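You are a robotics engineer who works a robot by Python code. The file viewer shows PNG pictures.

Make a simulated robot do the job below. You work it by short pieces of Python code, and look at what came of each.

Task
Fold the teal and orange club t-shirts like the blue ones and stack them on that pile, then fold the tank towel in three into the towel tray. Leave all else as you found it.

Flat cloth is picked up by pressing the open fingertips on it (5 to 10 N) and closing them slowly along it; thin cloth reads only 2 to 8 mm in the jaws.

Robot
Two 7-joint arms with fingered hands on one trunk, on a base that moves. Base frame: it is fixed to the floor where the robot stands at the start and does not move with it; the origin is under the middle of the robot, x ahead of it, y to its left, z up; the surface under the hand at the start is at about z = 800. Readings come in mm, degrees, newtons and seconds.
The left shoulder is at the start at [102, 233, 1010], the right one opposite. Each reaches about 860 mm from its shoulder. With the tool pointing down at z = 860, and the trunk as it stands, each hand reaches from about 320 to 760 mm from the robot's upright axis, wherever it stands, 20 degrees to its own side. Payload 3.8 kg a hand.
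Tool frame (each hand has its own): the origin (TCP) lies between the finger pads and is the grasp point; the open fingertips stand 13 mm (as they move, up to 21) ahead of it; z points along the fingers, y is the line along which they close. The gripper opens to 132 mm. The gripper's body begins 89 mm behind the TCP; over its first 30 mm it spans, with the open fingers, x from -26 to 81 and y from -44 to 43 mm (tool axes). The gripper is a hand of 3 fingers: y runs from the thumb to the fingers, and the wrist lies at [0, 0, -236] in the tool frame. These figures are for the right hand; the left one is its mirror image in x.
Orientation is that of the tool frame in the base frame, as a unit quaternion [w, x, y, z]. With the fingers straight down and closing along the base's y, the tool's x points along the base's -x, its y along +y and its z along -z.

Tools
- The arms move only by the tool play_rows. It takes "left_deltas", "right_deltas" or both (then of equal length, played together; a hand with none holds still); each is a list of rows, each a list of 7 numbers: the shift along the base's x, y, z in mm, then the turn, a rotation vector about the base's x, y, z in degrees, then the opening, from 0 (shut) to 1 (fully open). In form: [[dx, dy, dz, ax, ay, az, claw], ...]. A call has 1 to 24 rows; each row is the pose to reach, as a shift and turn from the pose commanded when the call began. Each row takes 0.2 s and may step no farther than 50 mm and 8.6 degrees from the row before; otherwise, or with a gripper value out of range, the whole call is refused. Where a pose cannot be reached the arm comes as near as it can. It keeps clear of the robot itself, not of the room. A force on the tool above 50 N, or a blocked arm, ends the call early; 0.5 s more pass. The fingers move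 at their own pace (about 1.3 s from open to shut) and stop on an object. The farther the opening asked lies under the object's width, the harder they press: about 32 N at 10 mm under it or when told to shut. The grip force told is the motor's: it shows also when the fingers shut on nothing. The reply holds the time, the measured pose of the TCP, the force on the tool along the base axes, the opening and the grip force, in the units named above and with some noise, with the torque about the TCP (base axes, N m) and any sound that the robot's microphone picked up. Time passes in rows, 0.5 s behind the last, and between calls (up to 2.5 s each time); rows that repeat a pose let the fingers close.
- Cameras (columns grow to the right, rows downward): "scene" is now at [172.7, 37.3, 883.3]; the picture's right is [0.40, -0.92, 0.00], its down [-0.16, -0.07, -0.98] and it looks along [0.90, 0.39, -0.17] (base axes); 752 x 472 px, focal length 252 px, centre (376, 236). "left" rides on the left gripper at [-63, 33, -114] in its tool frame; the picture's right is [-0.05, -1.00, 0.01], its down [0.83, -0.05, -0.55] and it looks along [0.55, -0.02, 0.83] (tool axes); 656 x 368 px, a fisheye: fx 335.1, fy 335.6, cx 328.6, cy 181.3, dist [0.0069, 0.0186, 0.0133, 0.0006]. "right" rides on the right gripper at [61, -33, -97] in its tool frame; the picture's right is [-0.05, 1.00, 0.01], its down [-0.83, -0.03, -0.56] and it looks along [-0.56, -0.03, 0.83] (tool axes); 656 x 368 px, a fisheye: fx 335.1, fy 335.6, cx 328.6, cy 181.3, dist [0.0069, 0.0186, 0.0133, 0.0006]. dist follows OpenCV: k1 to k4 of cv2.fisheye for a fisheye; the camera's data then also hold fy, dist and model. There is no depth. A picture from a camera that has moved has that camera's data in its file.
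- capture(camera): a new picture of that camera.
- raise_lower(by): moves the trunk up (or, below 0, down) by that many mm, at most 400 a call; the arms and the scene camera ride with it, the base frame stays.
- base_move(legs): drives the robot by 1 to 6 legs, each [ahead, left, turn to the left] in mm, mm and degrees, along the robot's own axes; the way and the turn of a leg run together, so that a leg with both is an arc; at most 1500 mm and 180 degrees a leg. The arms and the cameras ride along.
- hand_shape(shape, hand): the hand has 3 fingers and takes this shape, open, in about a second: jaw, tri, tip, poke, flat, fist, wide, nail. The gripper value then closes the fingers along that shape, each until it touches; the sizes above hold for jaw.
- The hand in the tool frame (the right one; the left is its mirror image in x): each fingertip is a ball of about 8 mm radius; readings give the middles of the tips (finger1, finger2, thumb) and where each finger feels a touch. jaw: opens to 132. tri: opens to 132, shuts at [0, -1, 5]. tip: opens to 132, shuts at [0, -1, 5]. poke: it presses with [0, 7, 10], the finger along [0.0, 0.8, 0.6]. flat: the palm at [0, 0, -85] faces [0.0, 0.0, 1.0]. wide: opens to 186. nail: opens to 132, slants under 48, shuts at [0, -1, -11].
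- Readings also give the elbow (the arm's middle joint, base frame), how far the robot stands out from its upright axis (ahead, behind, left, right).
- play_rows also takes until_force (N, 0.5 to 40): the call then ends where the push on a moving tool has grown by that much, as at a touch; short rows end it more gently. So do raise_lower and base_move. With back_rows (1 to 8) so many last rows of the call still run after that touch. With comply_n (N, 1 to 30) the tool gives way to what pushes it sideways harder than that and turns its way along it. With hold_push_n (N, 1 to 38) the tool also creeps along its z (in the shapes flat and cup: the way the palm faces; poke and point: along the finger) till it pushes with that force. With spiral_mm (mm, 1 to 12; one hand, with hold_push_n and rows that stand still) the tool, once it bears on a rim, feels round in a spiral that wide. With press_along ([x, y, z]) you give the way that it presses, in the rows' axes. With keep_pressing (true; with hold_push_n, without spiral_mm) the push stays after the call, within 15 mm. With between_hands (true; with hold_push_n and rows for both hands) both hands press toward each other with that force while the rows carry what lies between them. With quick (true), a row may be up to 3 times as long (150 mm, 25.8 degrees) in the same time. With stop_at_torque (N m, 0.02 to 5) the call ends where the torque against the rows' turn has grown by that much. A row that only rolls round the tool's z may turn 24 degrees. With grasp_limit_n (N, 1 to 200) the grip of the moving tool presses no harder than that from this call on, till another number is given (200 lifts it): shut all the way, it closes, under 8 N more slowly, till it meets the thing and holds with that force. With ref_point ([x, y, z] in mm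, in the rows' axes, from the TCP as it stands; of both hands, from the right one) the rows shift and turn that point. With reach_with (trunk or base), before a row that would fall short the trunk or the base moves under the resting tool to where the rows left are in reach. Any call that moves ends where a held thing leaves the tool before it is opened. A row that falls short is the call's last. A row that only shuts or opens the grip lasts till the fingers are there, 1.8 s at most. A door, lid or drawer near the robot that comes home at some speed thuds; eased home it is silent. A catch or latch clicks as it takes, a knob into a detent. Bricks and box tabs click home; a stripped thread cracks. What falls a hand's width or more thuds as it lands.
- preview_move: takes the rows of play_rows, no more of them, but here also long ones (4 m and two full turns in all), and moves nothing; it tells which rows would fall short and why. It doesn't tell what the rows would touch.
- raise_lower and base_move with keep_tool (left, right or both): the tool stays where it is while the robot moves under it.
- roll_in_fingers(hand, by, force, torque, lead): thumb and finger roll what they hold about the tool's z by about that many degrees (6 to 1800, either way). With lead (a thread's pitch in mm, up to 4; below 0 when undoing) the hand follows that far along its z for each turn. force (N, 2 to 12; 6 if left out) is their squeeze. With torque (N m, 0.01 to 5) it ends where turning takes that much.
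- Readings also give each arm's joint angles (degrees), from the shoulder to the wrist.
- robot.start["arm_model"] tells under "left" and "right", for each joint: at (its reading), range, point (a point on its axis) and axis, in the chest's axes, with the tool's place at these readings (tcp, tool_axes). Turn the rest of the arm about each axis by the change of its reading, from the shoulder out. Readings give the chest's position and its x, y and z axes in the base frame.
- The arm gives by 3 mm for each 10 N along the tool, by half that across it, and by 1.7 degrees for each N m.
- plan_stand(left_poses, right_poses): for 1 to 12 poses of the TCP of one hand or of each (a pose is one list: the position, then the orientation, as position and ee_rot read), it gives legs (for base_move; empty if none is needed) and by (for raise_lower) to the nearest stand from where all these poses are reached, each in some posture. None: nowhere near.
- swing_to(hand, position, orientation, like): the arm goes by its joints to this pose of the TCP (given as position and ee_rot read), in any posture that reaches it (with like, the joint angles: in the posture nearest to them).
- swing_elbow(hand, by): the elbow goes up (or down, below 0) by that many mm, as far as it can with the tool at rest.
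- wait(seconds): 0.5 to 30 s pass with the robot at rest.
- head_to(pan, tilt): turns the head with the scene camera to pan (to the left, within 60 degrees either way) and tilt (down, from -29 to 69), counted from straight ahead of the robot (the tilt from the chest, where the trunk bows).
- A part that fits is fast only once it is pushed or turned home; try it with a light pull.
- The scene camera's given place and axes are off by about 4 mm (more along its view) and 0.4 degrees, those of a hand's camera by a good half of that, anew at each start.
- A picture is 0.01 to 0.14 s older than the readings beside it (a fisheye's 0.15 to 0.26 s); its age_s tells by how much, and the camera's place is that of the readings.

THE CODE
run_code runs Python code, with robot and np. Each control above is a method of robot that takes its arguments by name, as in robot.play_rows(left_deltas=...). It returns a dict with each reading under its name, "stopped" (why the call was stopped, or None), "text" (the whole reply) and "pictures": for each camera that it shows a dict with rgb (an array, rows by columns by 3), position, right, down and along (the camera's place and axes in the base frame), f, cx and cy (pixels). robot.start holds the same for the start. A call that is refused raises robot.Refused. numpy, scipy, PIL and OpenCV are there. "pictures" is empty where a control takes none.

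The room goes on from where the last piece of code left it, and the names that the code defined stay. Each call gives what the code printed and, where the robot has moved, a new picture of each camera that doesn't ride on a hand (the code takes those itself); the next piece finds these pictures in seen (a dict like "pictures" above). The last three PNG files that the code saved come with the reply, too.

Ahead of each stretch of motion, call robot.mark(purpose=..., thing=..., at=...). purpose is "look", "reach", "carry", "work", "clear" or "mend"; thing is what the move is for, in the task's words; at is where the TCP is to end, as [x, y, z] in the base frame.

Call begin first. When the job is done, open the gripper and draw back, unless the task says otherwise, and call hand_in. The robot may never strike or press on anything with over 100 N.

Request:
begin()

```text
The code runs in /workdir/runs/start0.
time: 0.0
left_position: [414.0, 139.8, 1016.0]
left_ee_rot: [0.002, 0.003, 1.0, 0.003]
left_wrist_force: [0.0, 0.0, 0.0]
left_ft_torque: [0.0, 0.0, 0.0]
left_opening: 131.8
left_gripper_force: 0.0
left_shape: jaw
left_fingertips: [[-11.7, 74.3, 4.8], [12.0, 74.0, 4.6], [-0.2, -74.7, 4.3]]
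left_joint angles: [131.8, 65.5, -51.9, 109.9, -61.0, 115.0, -6.4]
left_elbow: [360.0, 398.9, 1115.9]
right_position: [415.9, -150.7, 974.6]
right_ee_rot: [0.0, 0.004, 1.0, 0.001]
right_wrist_force: [0.0, 0.0, 0.0]
right_ft_torque: [0.0, 0.0, 0.0]
right_opening: 131.8
right_gripper_force: 0.0
right_shape: jaw
right_fingertips: [[12.0, 73.7, 5.6], [-11.7, 74.2, 5.2], [-0.1, -74.6, 4.8]]
right_joint angles: [120.4, 65.3, -44.0, 115.0, 114.1, -115.8, -4.5]
right_elbow: [365.9, -409.9, 1070.1]
trunk travel left (down, up): [-300.0, 182.0]
robot x, y, heading: [-1.5, 0.4, -0.2]
stands out: [500.0, 290.0, 470.0, 480.0]
chest position: [55.1, -0.1, 1001.7]
chest axes: [[0.8433, 0.0, -0.5375], [0.0, 1.0, 0.0], [0.5375, 0.0, 0.8433]]
head pan, tilt: [23.3, 10.0]
at 0 s; pictures: scene
```

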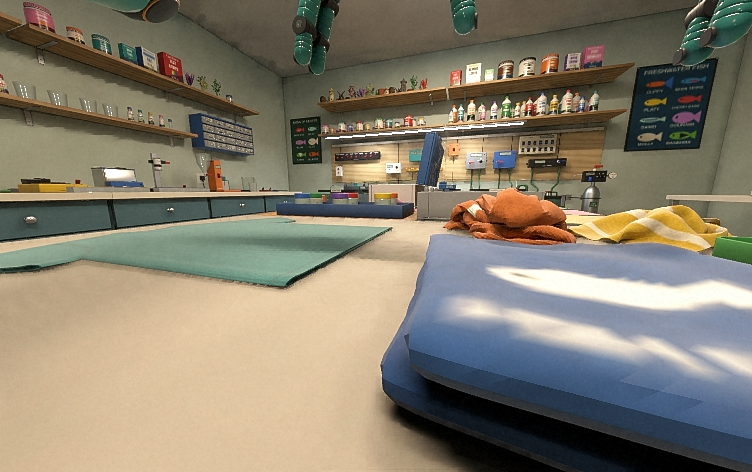

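```python
from PIL import Image
import os
print(robot.start.keys())
print(robot.start['arm_model'])
def save(p,name,scale=1):
    im=Image.fromarray(p['rgb'])
    if scale!=1: im=im.resize((int(im.width*scale),int(im.height*scale)),Image.LANCZOS)
    im.save(name)
L=robot.capture(camera='left'); R=robot.capture(camera='right')
print(L.keys()); print(L['text'])
for r,n in ((L,'left'),(R,'right')):
    p=r['pictures'][n]; print({k:v for k,v in p.items() if k!='rgb'}); save(p,n+'.png',2)
print({k:v for k,v in robot.start['pictures']['scene'].items() if k!='rgb'})
```

```text
dict_keys(['stopped', 'text', 'time', 'left_position', 'left_ee_rot', 'left_wrist_force', 'left_ft_torque', 'left_opening', 'left_gripper_force', 'left_shape', 'left_fingertips', 'left_joint angles', 'left_elbow', 'right_position', 'right_ee_rot', 'right_wrist_force', 'right_ft_torque', 'right_opening', 'right_gripper_force', 'right_shape', 'right_fingertips', 'right_joint angles', 'right_elbow', 'trunk travel left (down, up)', 'robot x, y, heading', 'stands out', 'chest position', 'chest axes', 'head pan, tilt', 'pictures', 'arm_model'])
{'left': {'at': [131.82, 65.53, -51.87, 109.87, -61.0, 114.95, -6.41], 'range': [[-66.0, 170.0], [-23.0, 147.0], [-147.0, 147.0], [2.0, 144.0], [-164.0, 164.0], [-115.0, 115.0], [-172.0, 172.0]], 'point': [[20.0, 173.9, 0.0], [35.2, 232.9, 32.5], [83.1, 289.2, 94.8], [195.7, 398.5, 259.7], [196.1, 321.0, 322.4], [167.0, 138.0, 403.6], [196.7, 138.4, 357.4]], 'axis': [[0.0, -0.9553, -0.2955], [-0.6668, -0.2202, 0.712], [-0.4954, -0.5828, -0.6442], [0.8683, -0.3097, -0.3875], [0.1436, 0.9047, -0.4012], [0.8363, 0.1059, 0.538], [-0.5404, -0.0073, 0.8414]], 'slides': [False, False, False, False, False, False, False], 'tcp': [294.7, 139.7, 204.8], 'tool_axes': [[-0.8414, 0.0057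, -0.5404], [0.0008, 1.0, 0.0093], [0.5404, 0.0073, -0.8414]]}, 'right': {'at': [120.38, 65.34, -44.02, 115.04, 114.13, -115.77, -4.47], 'range': [[-66.0, 170.0], [-23.0, 147.0], [-147.0, 147.0], [2.0, 144.0], [-164.0, 164.0], [-115.0, 115.0], [-172.0, 172.0]], 'point': [[20.0, -173.9, 0.0], [37.6, -233.8, 29.3], [93.3, -293.0, 81.8], [225.6, -410.3, 225.1], [226.0, -332.5, 287.5], [192.0, -151.1, 370.4], [221.5, -151.0, 324.0]], 'axis': [[0.0, -0.9553, 0.2955], [0.5057, -0.2549, -0.8242], [0.5756, -0.6119, 0.5425], [-0.8135, -0.3612, 0.4557], [-0.1684, 0.8965, 0.4098], [0.8405, -0.0866, 0.5349], [0.537, 0.0016, -0.8436]], 'slides': [False, False, False, False, False, False, False], 'tcp': [318.9, -150.7, 171.1], 'tool_axes': [[-0.8436, 0.0086, -0.537], [0.0064, 1.0, 0.006], [0.537, 0.0016, -0.8436]]}}
dict_keys(['stopped', 'text', 'taken', 'pictures'])
taken
{'position': array([ 475.7,  171.7, 1129.5]), 'right': array([ 0.0465, -0.9988, -0.0171]), 'down': array([-0.8341, -0.0482,  0.5496]), 'along': array([-0.5497, -0.0113, -0.8353]), 'f': 335.1, 'cx': 328.6, 'cy': 181.3, 'fy': 335.6, 'dist': array([0.0069, 0.0186, 0.0133, 0.0006]), 'model': 'fisheye', 'age_s': 0.236}
{'position': array([ 354.8, -183.9, 1070.6]), 'right': array([ 0.0552,  0.9985, -0.0041]), 'down': array([ 0.8297, -0.0436,  0.5567]), 'along': array([ 0.5556, -0.0342, -0.8307]), 'f': 335.1, 'cx': 328.6, 'cy': 181.3, 'fy': 335.6, 'dist': array([0.0069, 0.0186, 0.0133, 0.0006]), 'model': 'fisheye', 'age_s': 0.215}
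{'position': array([172.7,  37.3, 883.3]), 'right': array([ 0.3962, -0.9182,  0.    ]), 'down': array([-0.1588, -0.0685, -0.9849]), 'along': array([ 0.9043,  0.3902, -0.173 ]), 'f': 252.0, 'cx': 376.0, 'cy': 236.0, 'age_s': 0.046}
at 0 s; pictures: left.png, right.png
```

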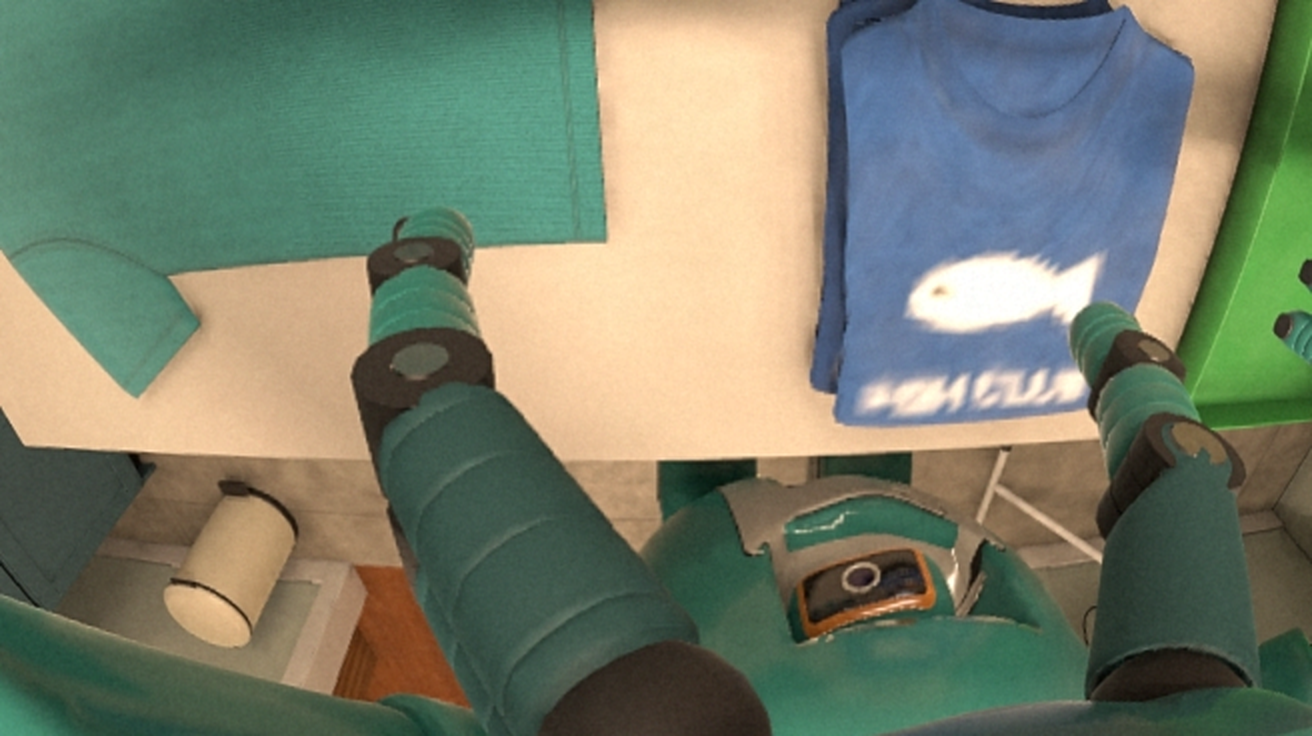

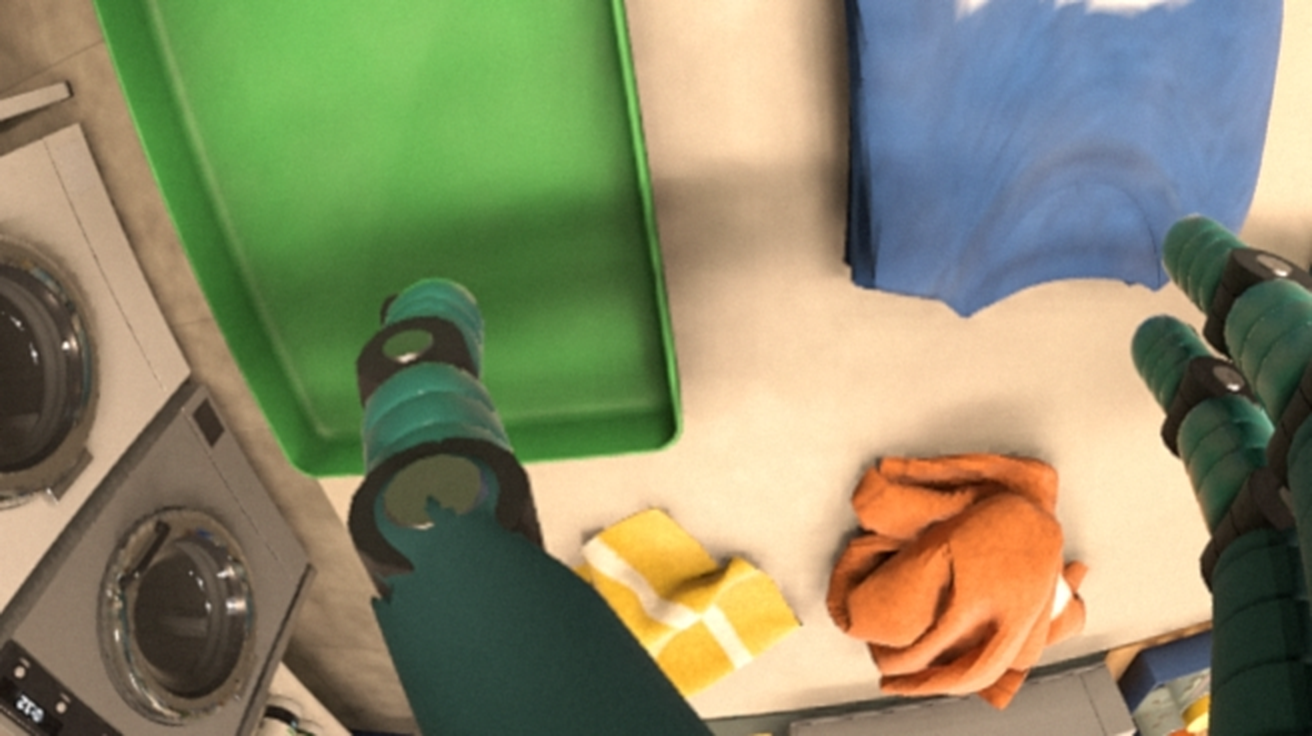

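```python
import cv2
from scipy.spatial.transform import Rotation as Rot
def rays(p,uv):
    uv=np.asarray(uv,float).reshape(-1,2)
    if p.get('model')=='fisheye':
        K=np.array([[p['f'],0,p['cx']],[0,p['fy'],p['cy']],[0,0,1]])
        x=(uv[:,0]-p['cx'])/p['f']; y=(uv[:,1]-p['cy'])/p['fy']
        td=np.hypot(x,y); th=td.copy(); k=p['dist']
        for i in range(20):
            th=td/(1+k[0]*th**2+k[1]*th**4+k[2]*th**6+k[3]*th**8)
        s=np.sin(th)/np.maximum(td,1e-9)
        d=np.c_[x*s,y*s,np.cos(th)]
    else:
        d=np.c_[(uv[:,0]-p['cx'])/p['f'],(uv[:,1]-p['cy'])/p['f'],np.ones(len(uv))]
    M=np.array([p['right'],p['down'],p['along']])
    d=d@M
    return d/np.linalg.norm(d,axis=1,keepdims=True)
def hit(p,uv,z=800):
    d=rays(p,uv); o=np.array(p['position'])
    return o+d*((z-o[2])/d[:,2])[:,None]
def proj(p,P):
    P=np.asarray(P,float).reshape(-1,3)
    M=np.array([p['right'],p['down'],p['along']])
    c=(P-np.array(p['position']))@M.T
    if p.get('model')=='fisheye':
        r=np.hypot(c[:,0],c[:,1]); th=np.arctan2(r,c[:,2]); k=p['dist']
        td=th*(1+k[0]*th**2+k[1]*th**4+k[2]*th**6+k[3]*th**8)
        s=td/np.maximum(r,1e-9)
        uv=np.c_[p['cx']+p['f']*c[:,0]*s,p['cy']+p['fy']*c[:,1]*s]
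        uv[th>1.4]=-1e4
    else:
        uv=np.c_[p['cx']+p['f']*c[:,0]/c[:,2],p['cy']+p['f']*c[:,1]/c[:,2]]
        uv[c[:,2]<=1]=-1e4
    return uv
def ortho(p,x0,x1,y0,y1,z=800,res=1.0,grid=50,name=None):
    # picture: up=+x, left=+y
    xs=np.arange(x1,x0,-res); ys=np.arange(y1,y0,-res)
    X,Y=np.meshgrid(xs,ys,indexing='ij')
    uv=proj(p,np.c_[X.ravel(),Y.ravel(),np.full(X.size,z)]).astype(np.float32)
    im=cv2.remap(np.ascontiguousarray(p['rgb']),uv[:,0].reshape(X.shape),uv[:,1].reshape(X.shape),cv2.INTER_CUBIC)
    if grid:
        ov=im.copy()
        for x in range(int(np.ceil(x0/grid)*grid),int(x1)+1,grid):
            r=int(round((x1-x)/res)); cv2.line(ov,(0,r),(im.shape[1],r),(0,0,0),1)
        for y in range(int(np.ceil(y0/grid)*grid),int(y1)+1,grid):
            c=int(round((y1-y)/res)); cv2.line(ov,(c,0),(c,im.shape[0]),(0,0,0),1)
        im=cv2.addWeighted(im,0.75,ov,0.25,0)
        for x in range(int(np.ceil(x0/grid)*grid),int(x1)+1,grid):
            r=int(round((x1-x)/res)); cv2.putText(im,str(x),(2,r-2),0,0.42,(255,0,0),1,cv2.LINE_AA)
        for y in range(int(np.ceil(y0/grid)*grid),int(y1)+1,grid):
            c=int(round((y1-y)/res)); cv2.putText(im,str(y),(c+2,12),0,0.42,(255,0,0),1,cv2.LINE_AA)
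    if name: Image.fromarray(im).save(name)
    return im
def cap(n): return robot.capture(camera=n)['pictures'][n]
P0L=L['pictures']['left']; P0R=R['pictures']['right']; P0S=robot.start['pictures']['scene']
robot.mark(purpose='look',thing='the table with the t-shirts, towel and tray',at=[414,140,1196])
r=robot.raise_lower(by=180); print(r['text'])
r=robot.head_to(pan=15,tilt=20); print(r['text'])
pl=cap('left'); pr=cap('right'); save(pl,'left.png',2); save(pr,'right.png',2)
```

```text
time: 2.7
left_position: [415.3, 139.9, 1193.4]
left_ee_rot: [-0.001, 0.004, 1.0, 0.005]
left_wrist_force: [-0.1, 0.4, 0.1]
left_ft_torque: [-0.06, -0.01, 0.0]
left_opening: 131.8
left_gripper_force: 0.0
left_shape: jaw
left_fingertips: [[-11.7, 74.3, 4.8], [12.0, 74.0, 4.6], [-0.2, -74.7, 4.3]]
left_joint angles: [104.0, 54.5, -52.5, 95.5, -70.9, 115.2, -19.8]
left_elbow: [299.8, 379.9, 1296.9]
right_position: [417.3, -150.9, 1152.4]
right_ee_rot: [-0.004, 0.004, 1.0, 0.003]
right_wrist_force: [-0.2, 0.3, 0.0]
right_ft_torque: [-0.03, -0.02, 0.0]
right_opening: 131.8
right_gripper_force: 0.1
right_shape: jaw
right_fingertips: [[12.0, 73.7, 5.6], [-11.7, 74.2, 5.2], [-0.1, -74.6, 4.8]]
right_joint angles: [95.0, 54.7, -47.2, 100.3, 104.5, -114.9, -18.5]
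right_elbow: [303.1, -393.9, 1256.1]
trunk travel left (down, up): [-480.0, 2.0]
robot x, y, heading: [-1.4, 0.4, -0.2]
stands out: [500.0, 280.0, 460.0, 460.0]
chest position: [-14.8, -0.0, 1181.9]
chest axes: [[0.9912, 0.0, -0.1325], [0.0, 1.0, 0.0001], [0.1325, -0.0001, 0.9912]]
head pan, tilt: [23.3, 10.0]
time: 3.9
left_position: [413.8, 140.3, 1195.5]
left_ee_rot: [0.001, 0.003, 1.0, 0.005]
left_wrist_force: [0.2, 0.2, 0.2]
left_ft_torque: [-0.03, 0.04, 0.0]
left_opening: 131.8
left_gripper_force: 0.1
left_shape: jaw
left_fingertips: [[-11.7, 74.3, 4.8], [12.0, 74.0, 4.6], [-0.2, -74.7, 4.3]]
left_joint angles: [104.2, 54.6, -52.4, 95.6, -70.8, 115.2, -19.8]
left_elbow: [299.0, 380.0, 1298.2]
right_position: [416.1, -150.2, 1154.1]
right_ee_rot: [-0.001, 0.003, 1.0, 0.003]
right_wrist_force: [0.1, 0.1, 0.1]
right_ft_torque: [-0.01, 0.03, -0.01]
right_opening: 131.8
right_gripper_force: 0.0
right_shape: jaw
right_fingertips: [[12.0, 73.7, 5.6], [-11.7, 74.2, 5.2], [-0.1, -74.6, 4.8]]
right_joint angles: [95.2, 54.6, -47.2, 100.3, 104.4, -114.9, -18.4]
right_elbow: [303.0, -393.9, 1257.0]
trunk travel left (down, up): [-480.0, 2.0]
robot x, y, heading: [-1.5, 0.4, -0.2]
stands out: [500.0, 280.0, 460.0, 460.0]
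chest position: [-16.1, 0.0, 1182.1]
chest axes: [[0.9914, 0.0, -0.131], [0.0, 1.0, 0.0], [0.131, 0.0, 0.9914]]
head pan, tilt: [15.1, 20.0]
at 4 s; pictures: scene, left.png, right.png
```

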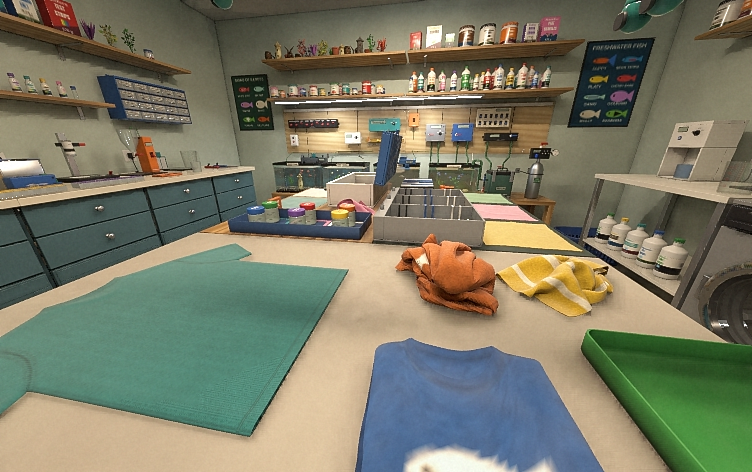

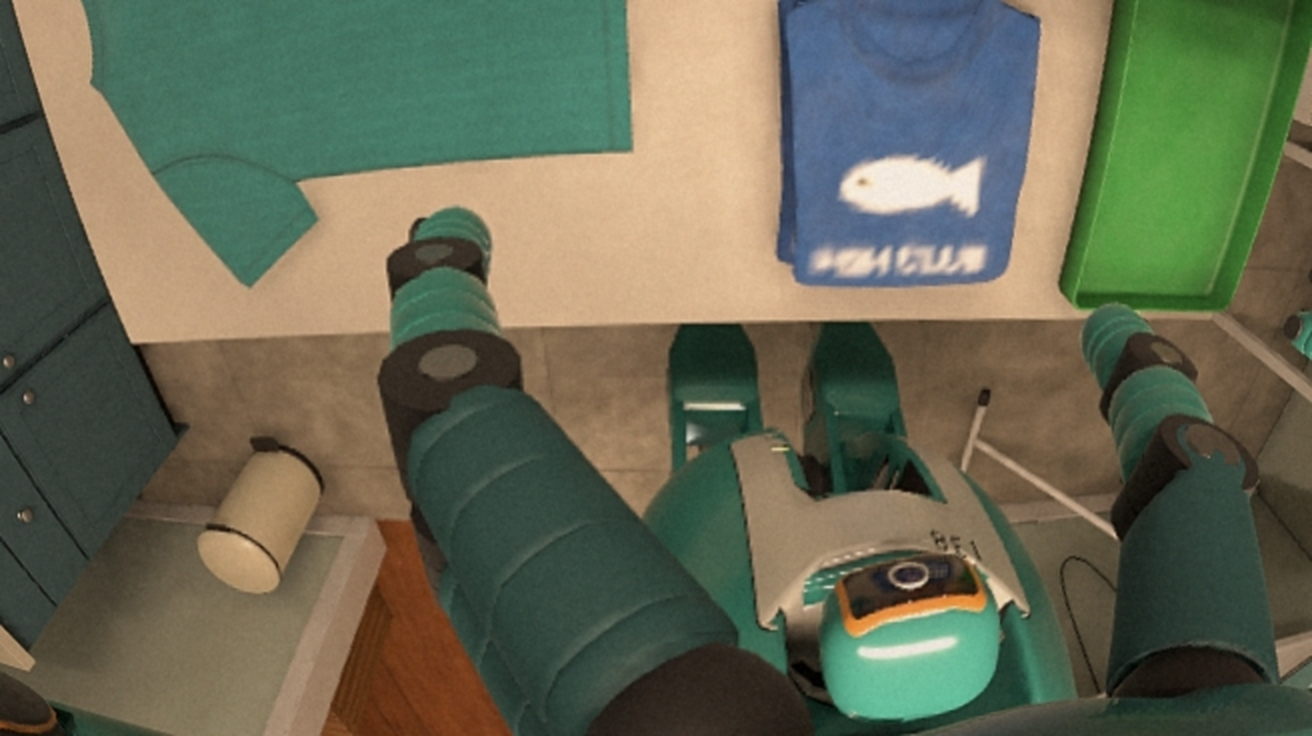

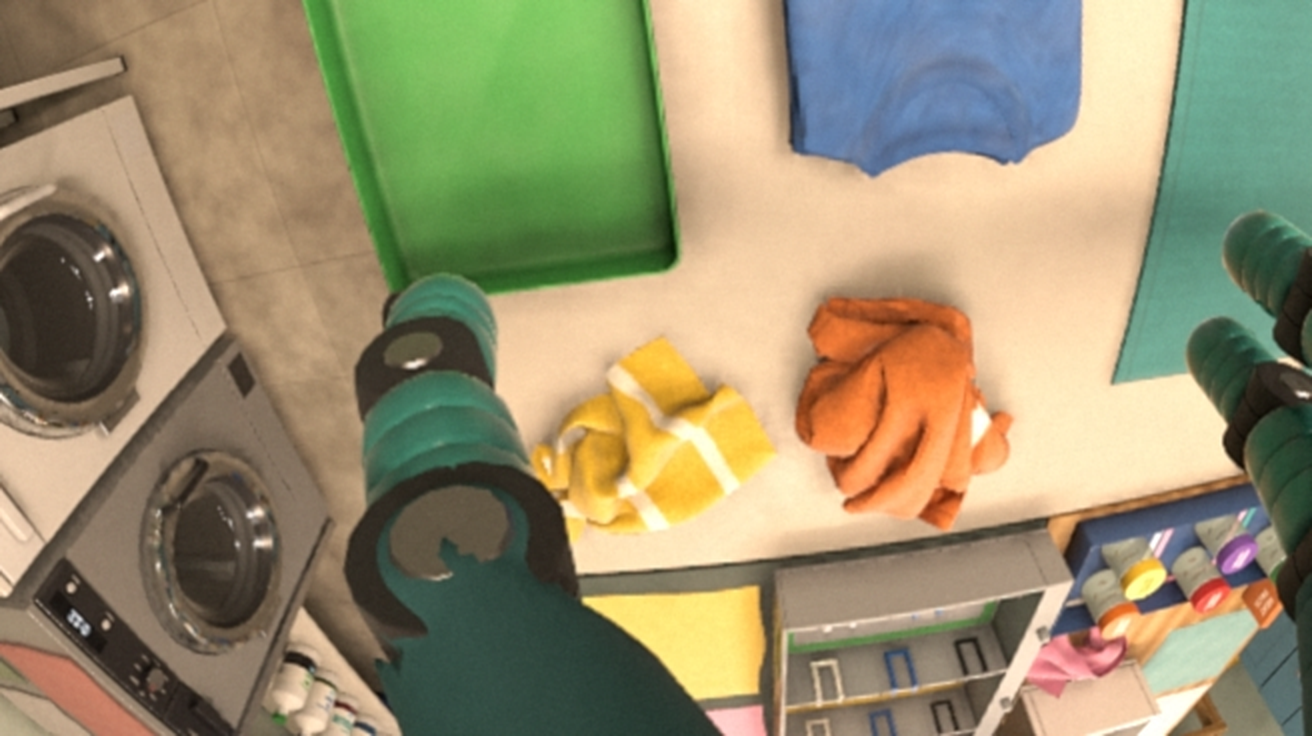

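```python
P1S=seen['scene']; P1L=pl; P1R=pr
print({k:v for k,v in P1S.items() if k!='rgb'})
ortho(P1S,150,1000,-550,950,res=1.1,name='a.png')
ortho(P1L,150,700,-550,950,res=1.1,name='b.png')
ortho(P1R,250,1000,-550,650,res=1.0,name='c.png')
```

```text
{'position': array([ 199.3,   24.5, 1081.4]), 'right': array([ 0.26  , -0.9656,  0.    ]), 'down': array([-0.3301, -0.0889, -0.9398]), 'along': array([ 0.9074,  0.2443, -0.3418]), 'f': 252.0, 'cx': 376.0, 'cy': 236.0, 'age_s': 0.054}
at 4 s; pictures: a.png, b.png, c.png
```

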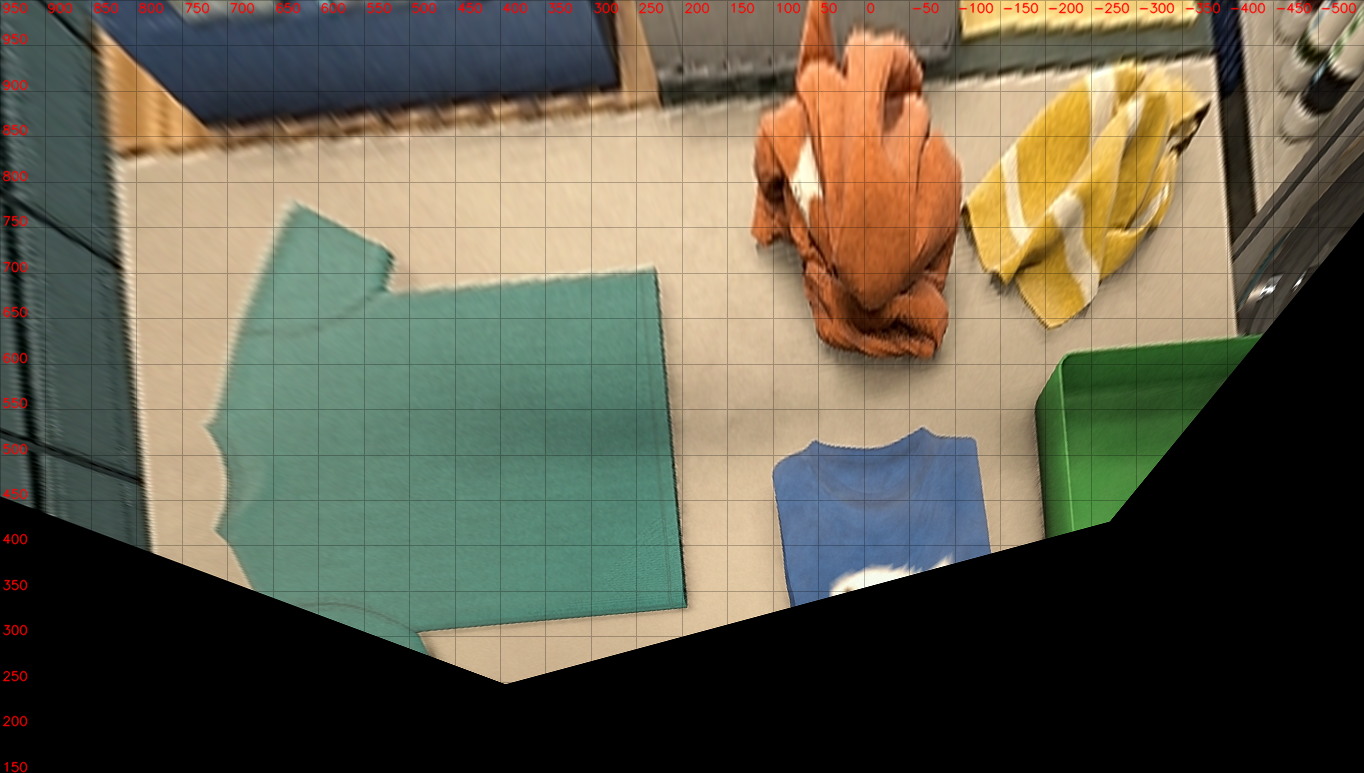

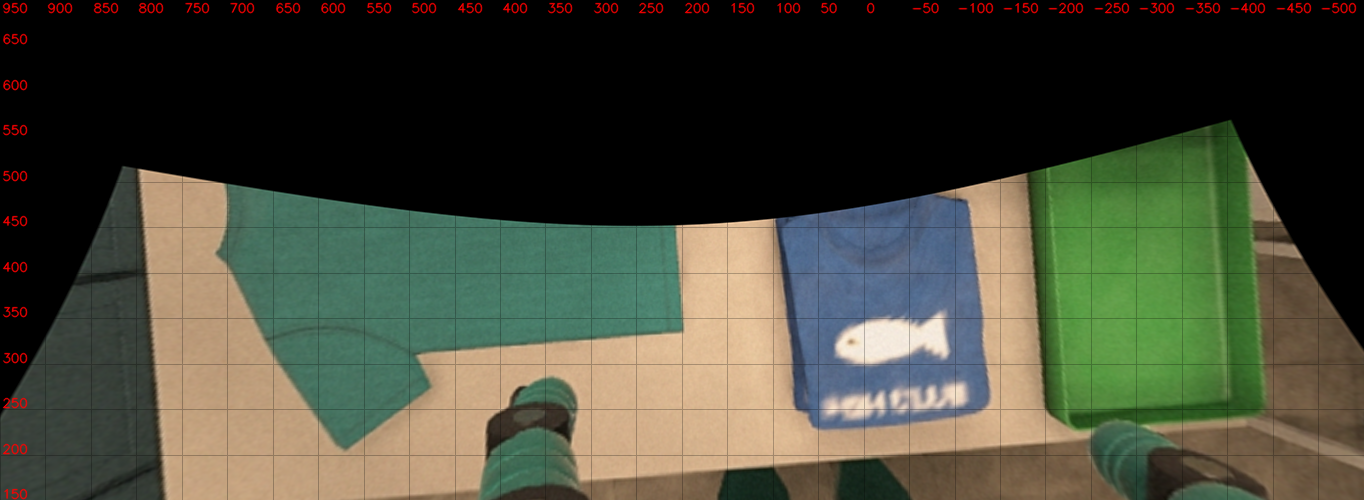

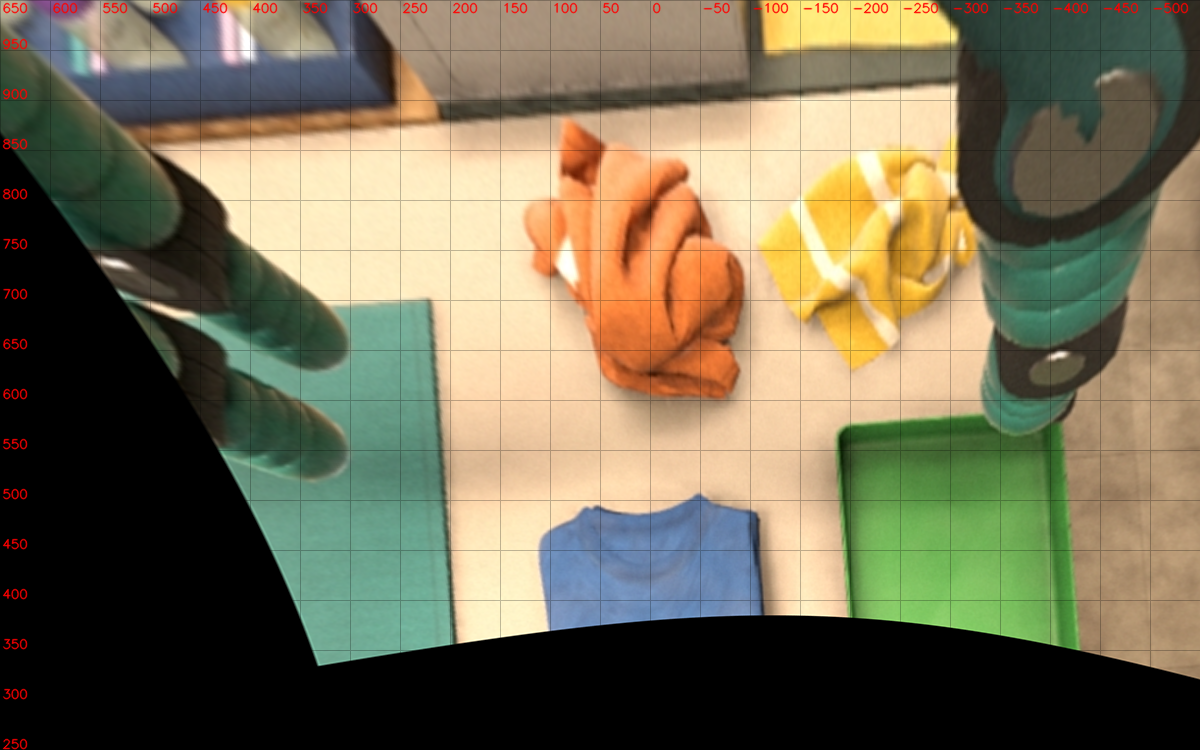

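```python
def tri(obs):
    A=np.zeros((3,3));b=np.zeros(3);ls=[]
    for p,uv in obs:
        d=rays(p,uv)[0];o=np.array(p['position']);M=np.eye(3)-np.outer(d,d);A+=M;b+=M@o;ls.append((o,M))
    X=np.linalg.solve(A,b)
    return X.round(1),[round(float(np.linalg.norm(M@(X-o))),1) for o,M in ls]
h=lambda u,v:(u/2-0.25,v/2-0.25)
print('hem near',tri([(P0L,h(606,241)),(P1L,h(633,151)),(P1S,(249,436)),(P0S,(285,288))]))
print('hem far',tri([(P1R,h(1114,384)),(P1S,(349,269)),(P0S,(392,228))]))
print('blue neck R',tri([(P0R,h(966,317)),(P1R,h(874,177)),(P1S,(493,346)),(P0L,h(1126,5))]))
print('blue sh R',tri([(P0R,h(872,287)),(P1S,(539,360)),(P0L,h(1193,60)),(P1L,h(1040,17))]))
print('blue near L',tri([(P0L,h(836,420)),(P1L,h(797,282)),(P0S,(410,345))]))
print('floor cabinet',hit(P1L,[h(185,428),h(140,500),h(260,445),h(985,392),h(965,470)],0))
print('feet',hit(P1L,[h(672,400),h(760,400),h(900,400)],60))
print('table corners',hit(P1L,[h(133,343),h(1212,314),h(660,324),h(15,0)],800))
print(hit(P1S,[(197,233),(612,257)],800))
def crop(p,box,name,s=4):
    Image.fromarray(p['rgb']).crop(box).resize(((box[2]-box[0])*s,(box[3]-box[1])*s),Image.LANCZOS).save(name)
crop(P0S,(360,180,752,472),'a.png',3)
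crop(P0S,(0,200,400,310),'b.png',3)
ortho(P0L,200,520,-160,140,z=835,res=0.35,name='c.png')
```

```text
hem near (array([334.9, 197.5, 798.2]), [1.2, 0.8, 1.6, 2.0])
hem far (array([700.5, 225.1, 802.4]), [2.0, 0.9, 1.2])
blue neck R (array([498.4, -54.7, 825.2]), [2.5, 0.5, 3.4, 4.7])
blue sh R (array([ 481.2, -101.8,  828.9]), [1.8, 6.2, 3.8, 4.0])
blue near L (array([246.8,  61.2, 832.1]), [2.3, 1.9, 4.0])
floor cabinet [[ -712.3154559   1611.47892551     0.        ]
 [-1092.02566721  2015.56511806     0.        ]
 [ -747.12245997  1330.09797895     0.        ]
 [ -426.52058188  -687.0154102      0.        ]
 [ -696.33491931  -720.21862682     0.        ]]
feet [[-447.47237093  124.83712868   60.        ]
 [-435.93069137  -79.90972065   60.        ]
 [-419.10133194 -423.77286537   60.        ]]
table corners [[ 133.04988996  763.67491801  800.        ]
 [ 238.34025289 -420.58456555  800.        ]
 [ 181.70300257  169.97127669  800.        ]
 [ 513.64149659  793.07594317  800.        ]]
[[ 817.78507385  817.12476     800.        ]
 [ 951.75808307 -422.53408974  800.        ]]
at 4 s; pictures: a.png, b.png, c.png
```

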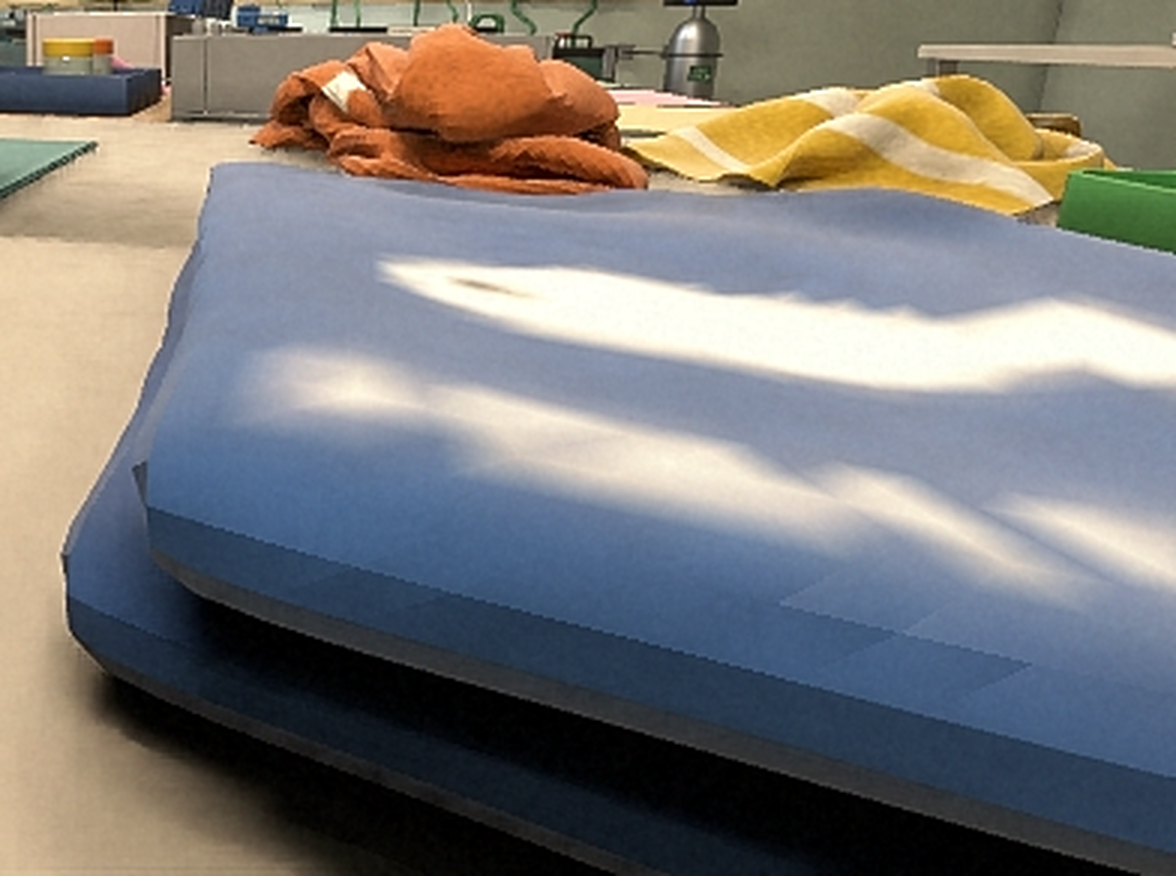

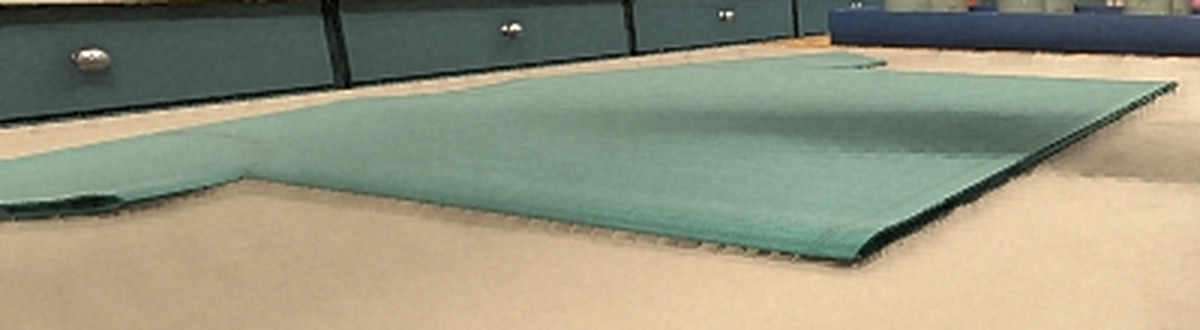

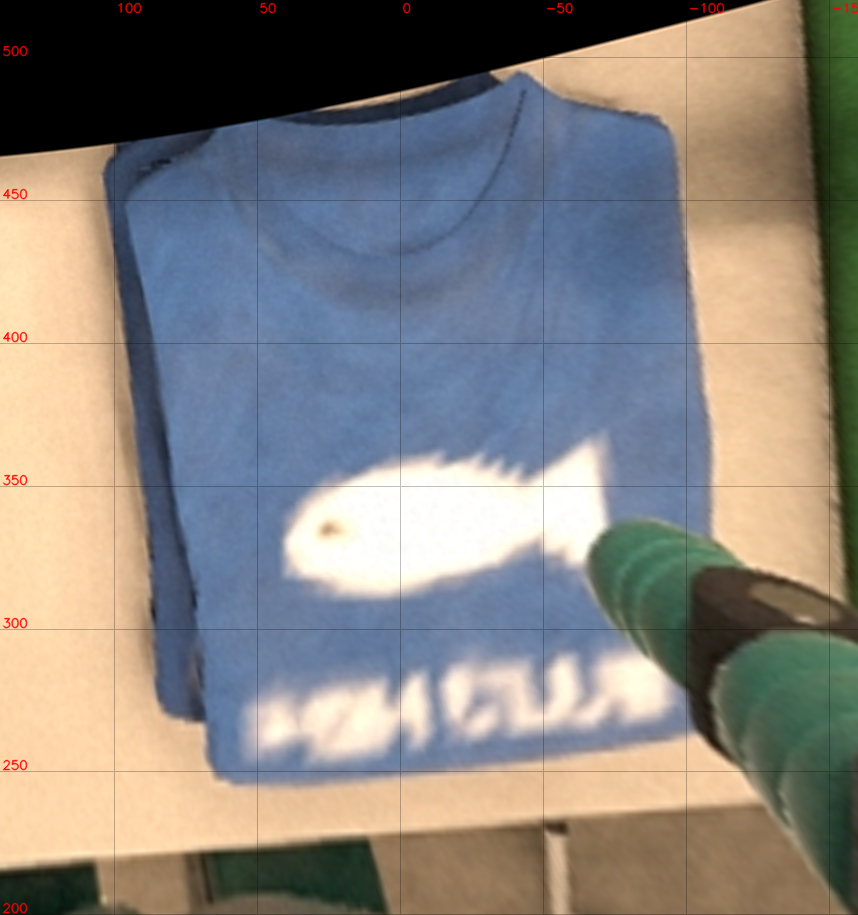

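```python
from scipy.optimize import least_squares
AM=robot.start['arm_model']
def fk(side,q):
    m=AM[side]; R=np.eye(3); t=np.zeros(3); pts=[]
    for i in range(7):
        p=np.array(m['point'][i]); pts.append(R@p+t)
        Ri=Rot.from_rotvec(np.array(m['axis'][i])*np.radians(q[i]-m['at'][i])).as_matrix()
        t=R@(p-Ri@p)+t; R=R@Ri
    return R@np.array(m['tcp'])+t, R@np.array(m['tool_axes']).T, np.array(pts)
def chest(drop):  # robot frame, drop from the top
    s=drop/180; ang=7.5+25*s
    return np.array([-14.6+71.2*s,0,1182-drop]),Rot.from_euler('y',ang,degrees=True).as_matrix()
def ik(side,P,Rm,drop=0,q0=None,n=3,ch=None):
    c,Rc=chest(drop) if ch is None else ch
    Pl=Rc.T@(np.array(P)-c); Rl=Rc.T@Rm
    rg=np.array(AM[side]['range']); best=None
    rs=np.random.RandomState(0)
    for k in range(n):
        qq=np.array(q0 if q0 is not None else AM[side]['at'],float)
        if k: qq=qq+rs.randn(7)*30
        qq=np.clip(qq,rg[:,0]+1,rg[:,1]-1); qi=qq.copy()
        def f(q):
            p,R,_=fk(side,q); return np.r_[p-Pl,Rot.from_matrix(R@Rl.T).as_rotvec()*300,(q-qi)*0.003]
        s=least_squares(f,qq,bounds=(rg[:,0],rg[:,1]),max_nfev=60)
        e=np.linalg.norm(s.fun[:6])
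        if best is None or e<best[0]: best=(e,s.x)
        if e<1: break
    return best
def tool(yaw,lean=(0,0)):
    # fingers down; thumb->fingers direction at angle yaw from +x; lean: fingertips lean toward (+x,+y) in degrees
    y=np.array([np.cos(np.radians(yaw)),np.sin(np.radians(yaw)),0]); z=np.array([0,0,-1.]); x=np.cross(y,z)
    return Rot.from_rotvec(np.radians([lean[1],-lean[0],0])).as_matrix()@np.c_[x,y,z]
p,R_,pts=fk('left',r['left_joint angles']); c,Rc=chest(0); print(c+Rc@p,(c+pts@Rc.T).round())
for drop in (0,60,120,180):
    for lean in (0,15,30):
        out=[]
        for x in range(200,900,25):
            e,q=ik('left',[x,160,813],tool(0,(lean,0)),drop,n=2)
            if e<1.5: out.append(x)
        print(drop,lean,out[:1],out[-1:],len(out))
```

```text
[ 414.92653319  139.89382651 1195.82380168] [[   5.  174. 1179.]
 [  28.  235. 1201.]
 [ 106.  286. 1226.]
 [ 301.  380. 1299.]
 [ 354.  311. 1347.]
 [ 414.  138. 1432.]
 [ 414.  138. 1377.]]
0 0 [225] [625] 17
0 15 [275] [675] 17
0 30 [300] [725] 18
60 0 [275] [650] 16
60 15 [350] [725] 16
60 30 [375] [775] 17
120 0 [325] [675] 15
120 15 [375] [750] 16
120 30 [425] [800] 16
180 0 [350] [700] 15
180 15 [400] [775] 16
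180 30 [475] [825] 15
at 4 s; pictures: none, as the robot has not moved
```

```python
TH=4.7
RT=Rot.from_euler('z',TH,degrees=True).as_matrix()
def W(p): return RT@np.array(p,float)      # table frame -> base
def T(p): return np.array(p,float)@RT      # base -> table frame
def tcam(p):
    q=dict(p)
    for k in ('position','right','down','along'): q[k]=T(p[k])
    return q
def top(p,a0,a1,b0,b1,z=802,res=0.8,name=None,grid=50): return ortho(tcam(p),a0,a1,b0,b1,z,res,grid,name)
S=dict(r)
def upd(r):
    for k,v in r.items():
        if k not in('pictures',): S[k]=v
    return r
def quatR(q): return Rot.from_quat([q[1],q[2],q[3],q[0]]).as_matrix()
def pose(side): return T(S[side+'_position']), RT.T@quatR(S[side+'_ee_rot'])
def st(sides=('left','right')):
    print('t',S['time'],'stopped',S.get('stopped'),'base',S['robot x, y, heading'])
    for s in sides:
        p,Rm=pose(s)
        print(s,p.round(1),'yaw',round(np.degrees(np.arctan2(Rm[1,1],Rm[0,1])),1),'z',Rm[:,2].round(2),'F',T(S[s+'_wrist_force']).round(1),'open',S[s+'_opening'],'grip',S[s+'_gripper_force'],'q',np.round(S[s+'_joint angles']).astype(int).tolist())
def goto_base(a,b,hd=0,**kw):
    x,y,h0=S['robot x, y, heading']; tgt=W([a,b,0]); dh=TH+hd-h0
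    m=np.radians(h0+dh/2); d=tgt[:2]-[x,y]
    k=1 if abs(dh)<1e-3 else np.radians(dh/2)/np.sin(np.radians(dh/2))
    leg=[float(k*(d[0]*np.cos(m)+d[1]*np.sin(m))),float(k*(-d[0]*np.sin(m)+d[1]*np.cos(m))),float(dh)]
    return upd(robot.base_move(legs=[leg],**kw))
robot.mark(purpose='reach',thing='teal t-shirt',at=W([414,490,1195]).tolist())
r=goto_base(0,350); print(r['text'])
r=upd(robot.head_to(pan=10,tilt=52)); st()
ps=cap('scene'); top(ps,150,950,-200,850,name='a.png')
pl=cap('left'); pr=cap('right'); top(pr,150,950,-200,850,name='b.png'); save(pl,'left.png',2)
```

```text
time: 8.1
left_position: [374.1, 526.3, 1195.7]
left_ee_rot: [0.002, -0.037, 0.999, 0.005]
left_wrist_force: [0.4, 0.6, 0.0]
left_ft_torque: [-0.1, 0.06, 0.0]
left_opening: 131.8
left_gripper_force: 0.0
left_shape: jaw
left_fingertips: [[-11.7, 74.3, 4.8], [12.0, 74.0, 4.6], [-0.2, -74.7, 4.3]]
left_joint angles: [104.2, 54.6, -52.4, 95.6, -70.9, 115.2, -19.7]
left_elbow: [241.0, 756.9, 1299.0]
right_position: [399.4, 237.3, 1154.7]
right_ee_rot: [-0.001, -0.037, 0.999, 0.003]
right_wrist_force: [0.0, -0.1, 0.0]
right_ft_torque: [0.02, 0.01, 0.0]
right_opening: 131.8
right_gripper_force: 0.2
right_shape: jaw
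right_fingertips: [[12.0, 73.7, 5.6], [-11.7, 74.2, 5.2], [-0.1, -74.6, 4.8]]
right_joint angles: [95.2, 54.7, -47.1, 100.4, 104.5, -115.0, -18.4]
right_elbow: [305.9, -14.9, 1258.3]
trunk travel left (down, up): [-480.0, 2.0]
robot x, y, heading: [-29.0, 357.4, 4.4]
stands out: [500.0, 280.0, 460.0, 470.0]
chest position: [-43.3, 352.9, 1181.9]
chest axes: [[0.9882, 0.0793, -0.1311], [-0.08, 0.9968, 0.0002], [0.1307, 0.0103, 0.9914]]
head pan, tilt: [15.1, 20.0]
t 9.5 stopped None base [-29.0, 357.4, 4.4]
left [ 415.8  494.2 1195.8] yaw 89.5 z [ 0.    0.01 -1.  ] F [0.2 0.4 0.3] open 131.8 grip 0.1 q [104, 55, -52, 96, -71, 115, -20]
right [ 417.4  204.  1154.8] yaw 89.5 z [-0.    0.01 -1.  ] F [0. 0. 0.] open 131.8 grip 0.1 q [95, 55, -47, 100, 104, -115, -18]
at 9 s; pictures: scene, a.png, b.png, left.png
```

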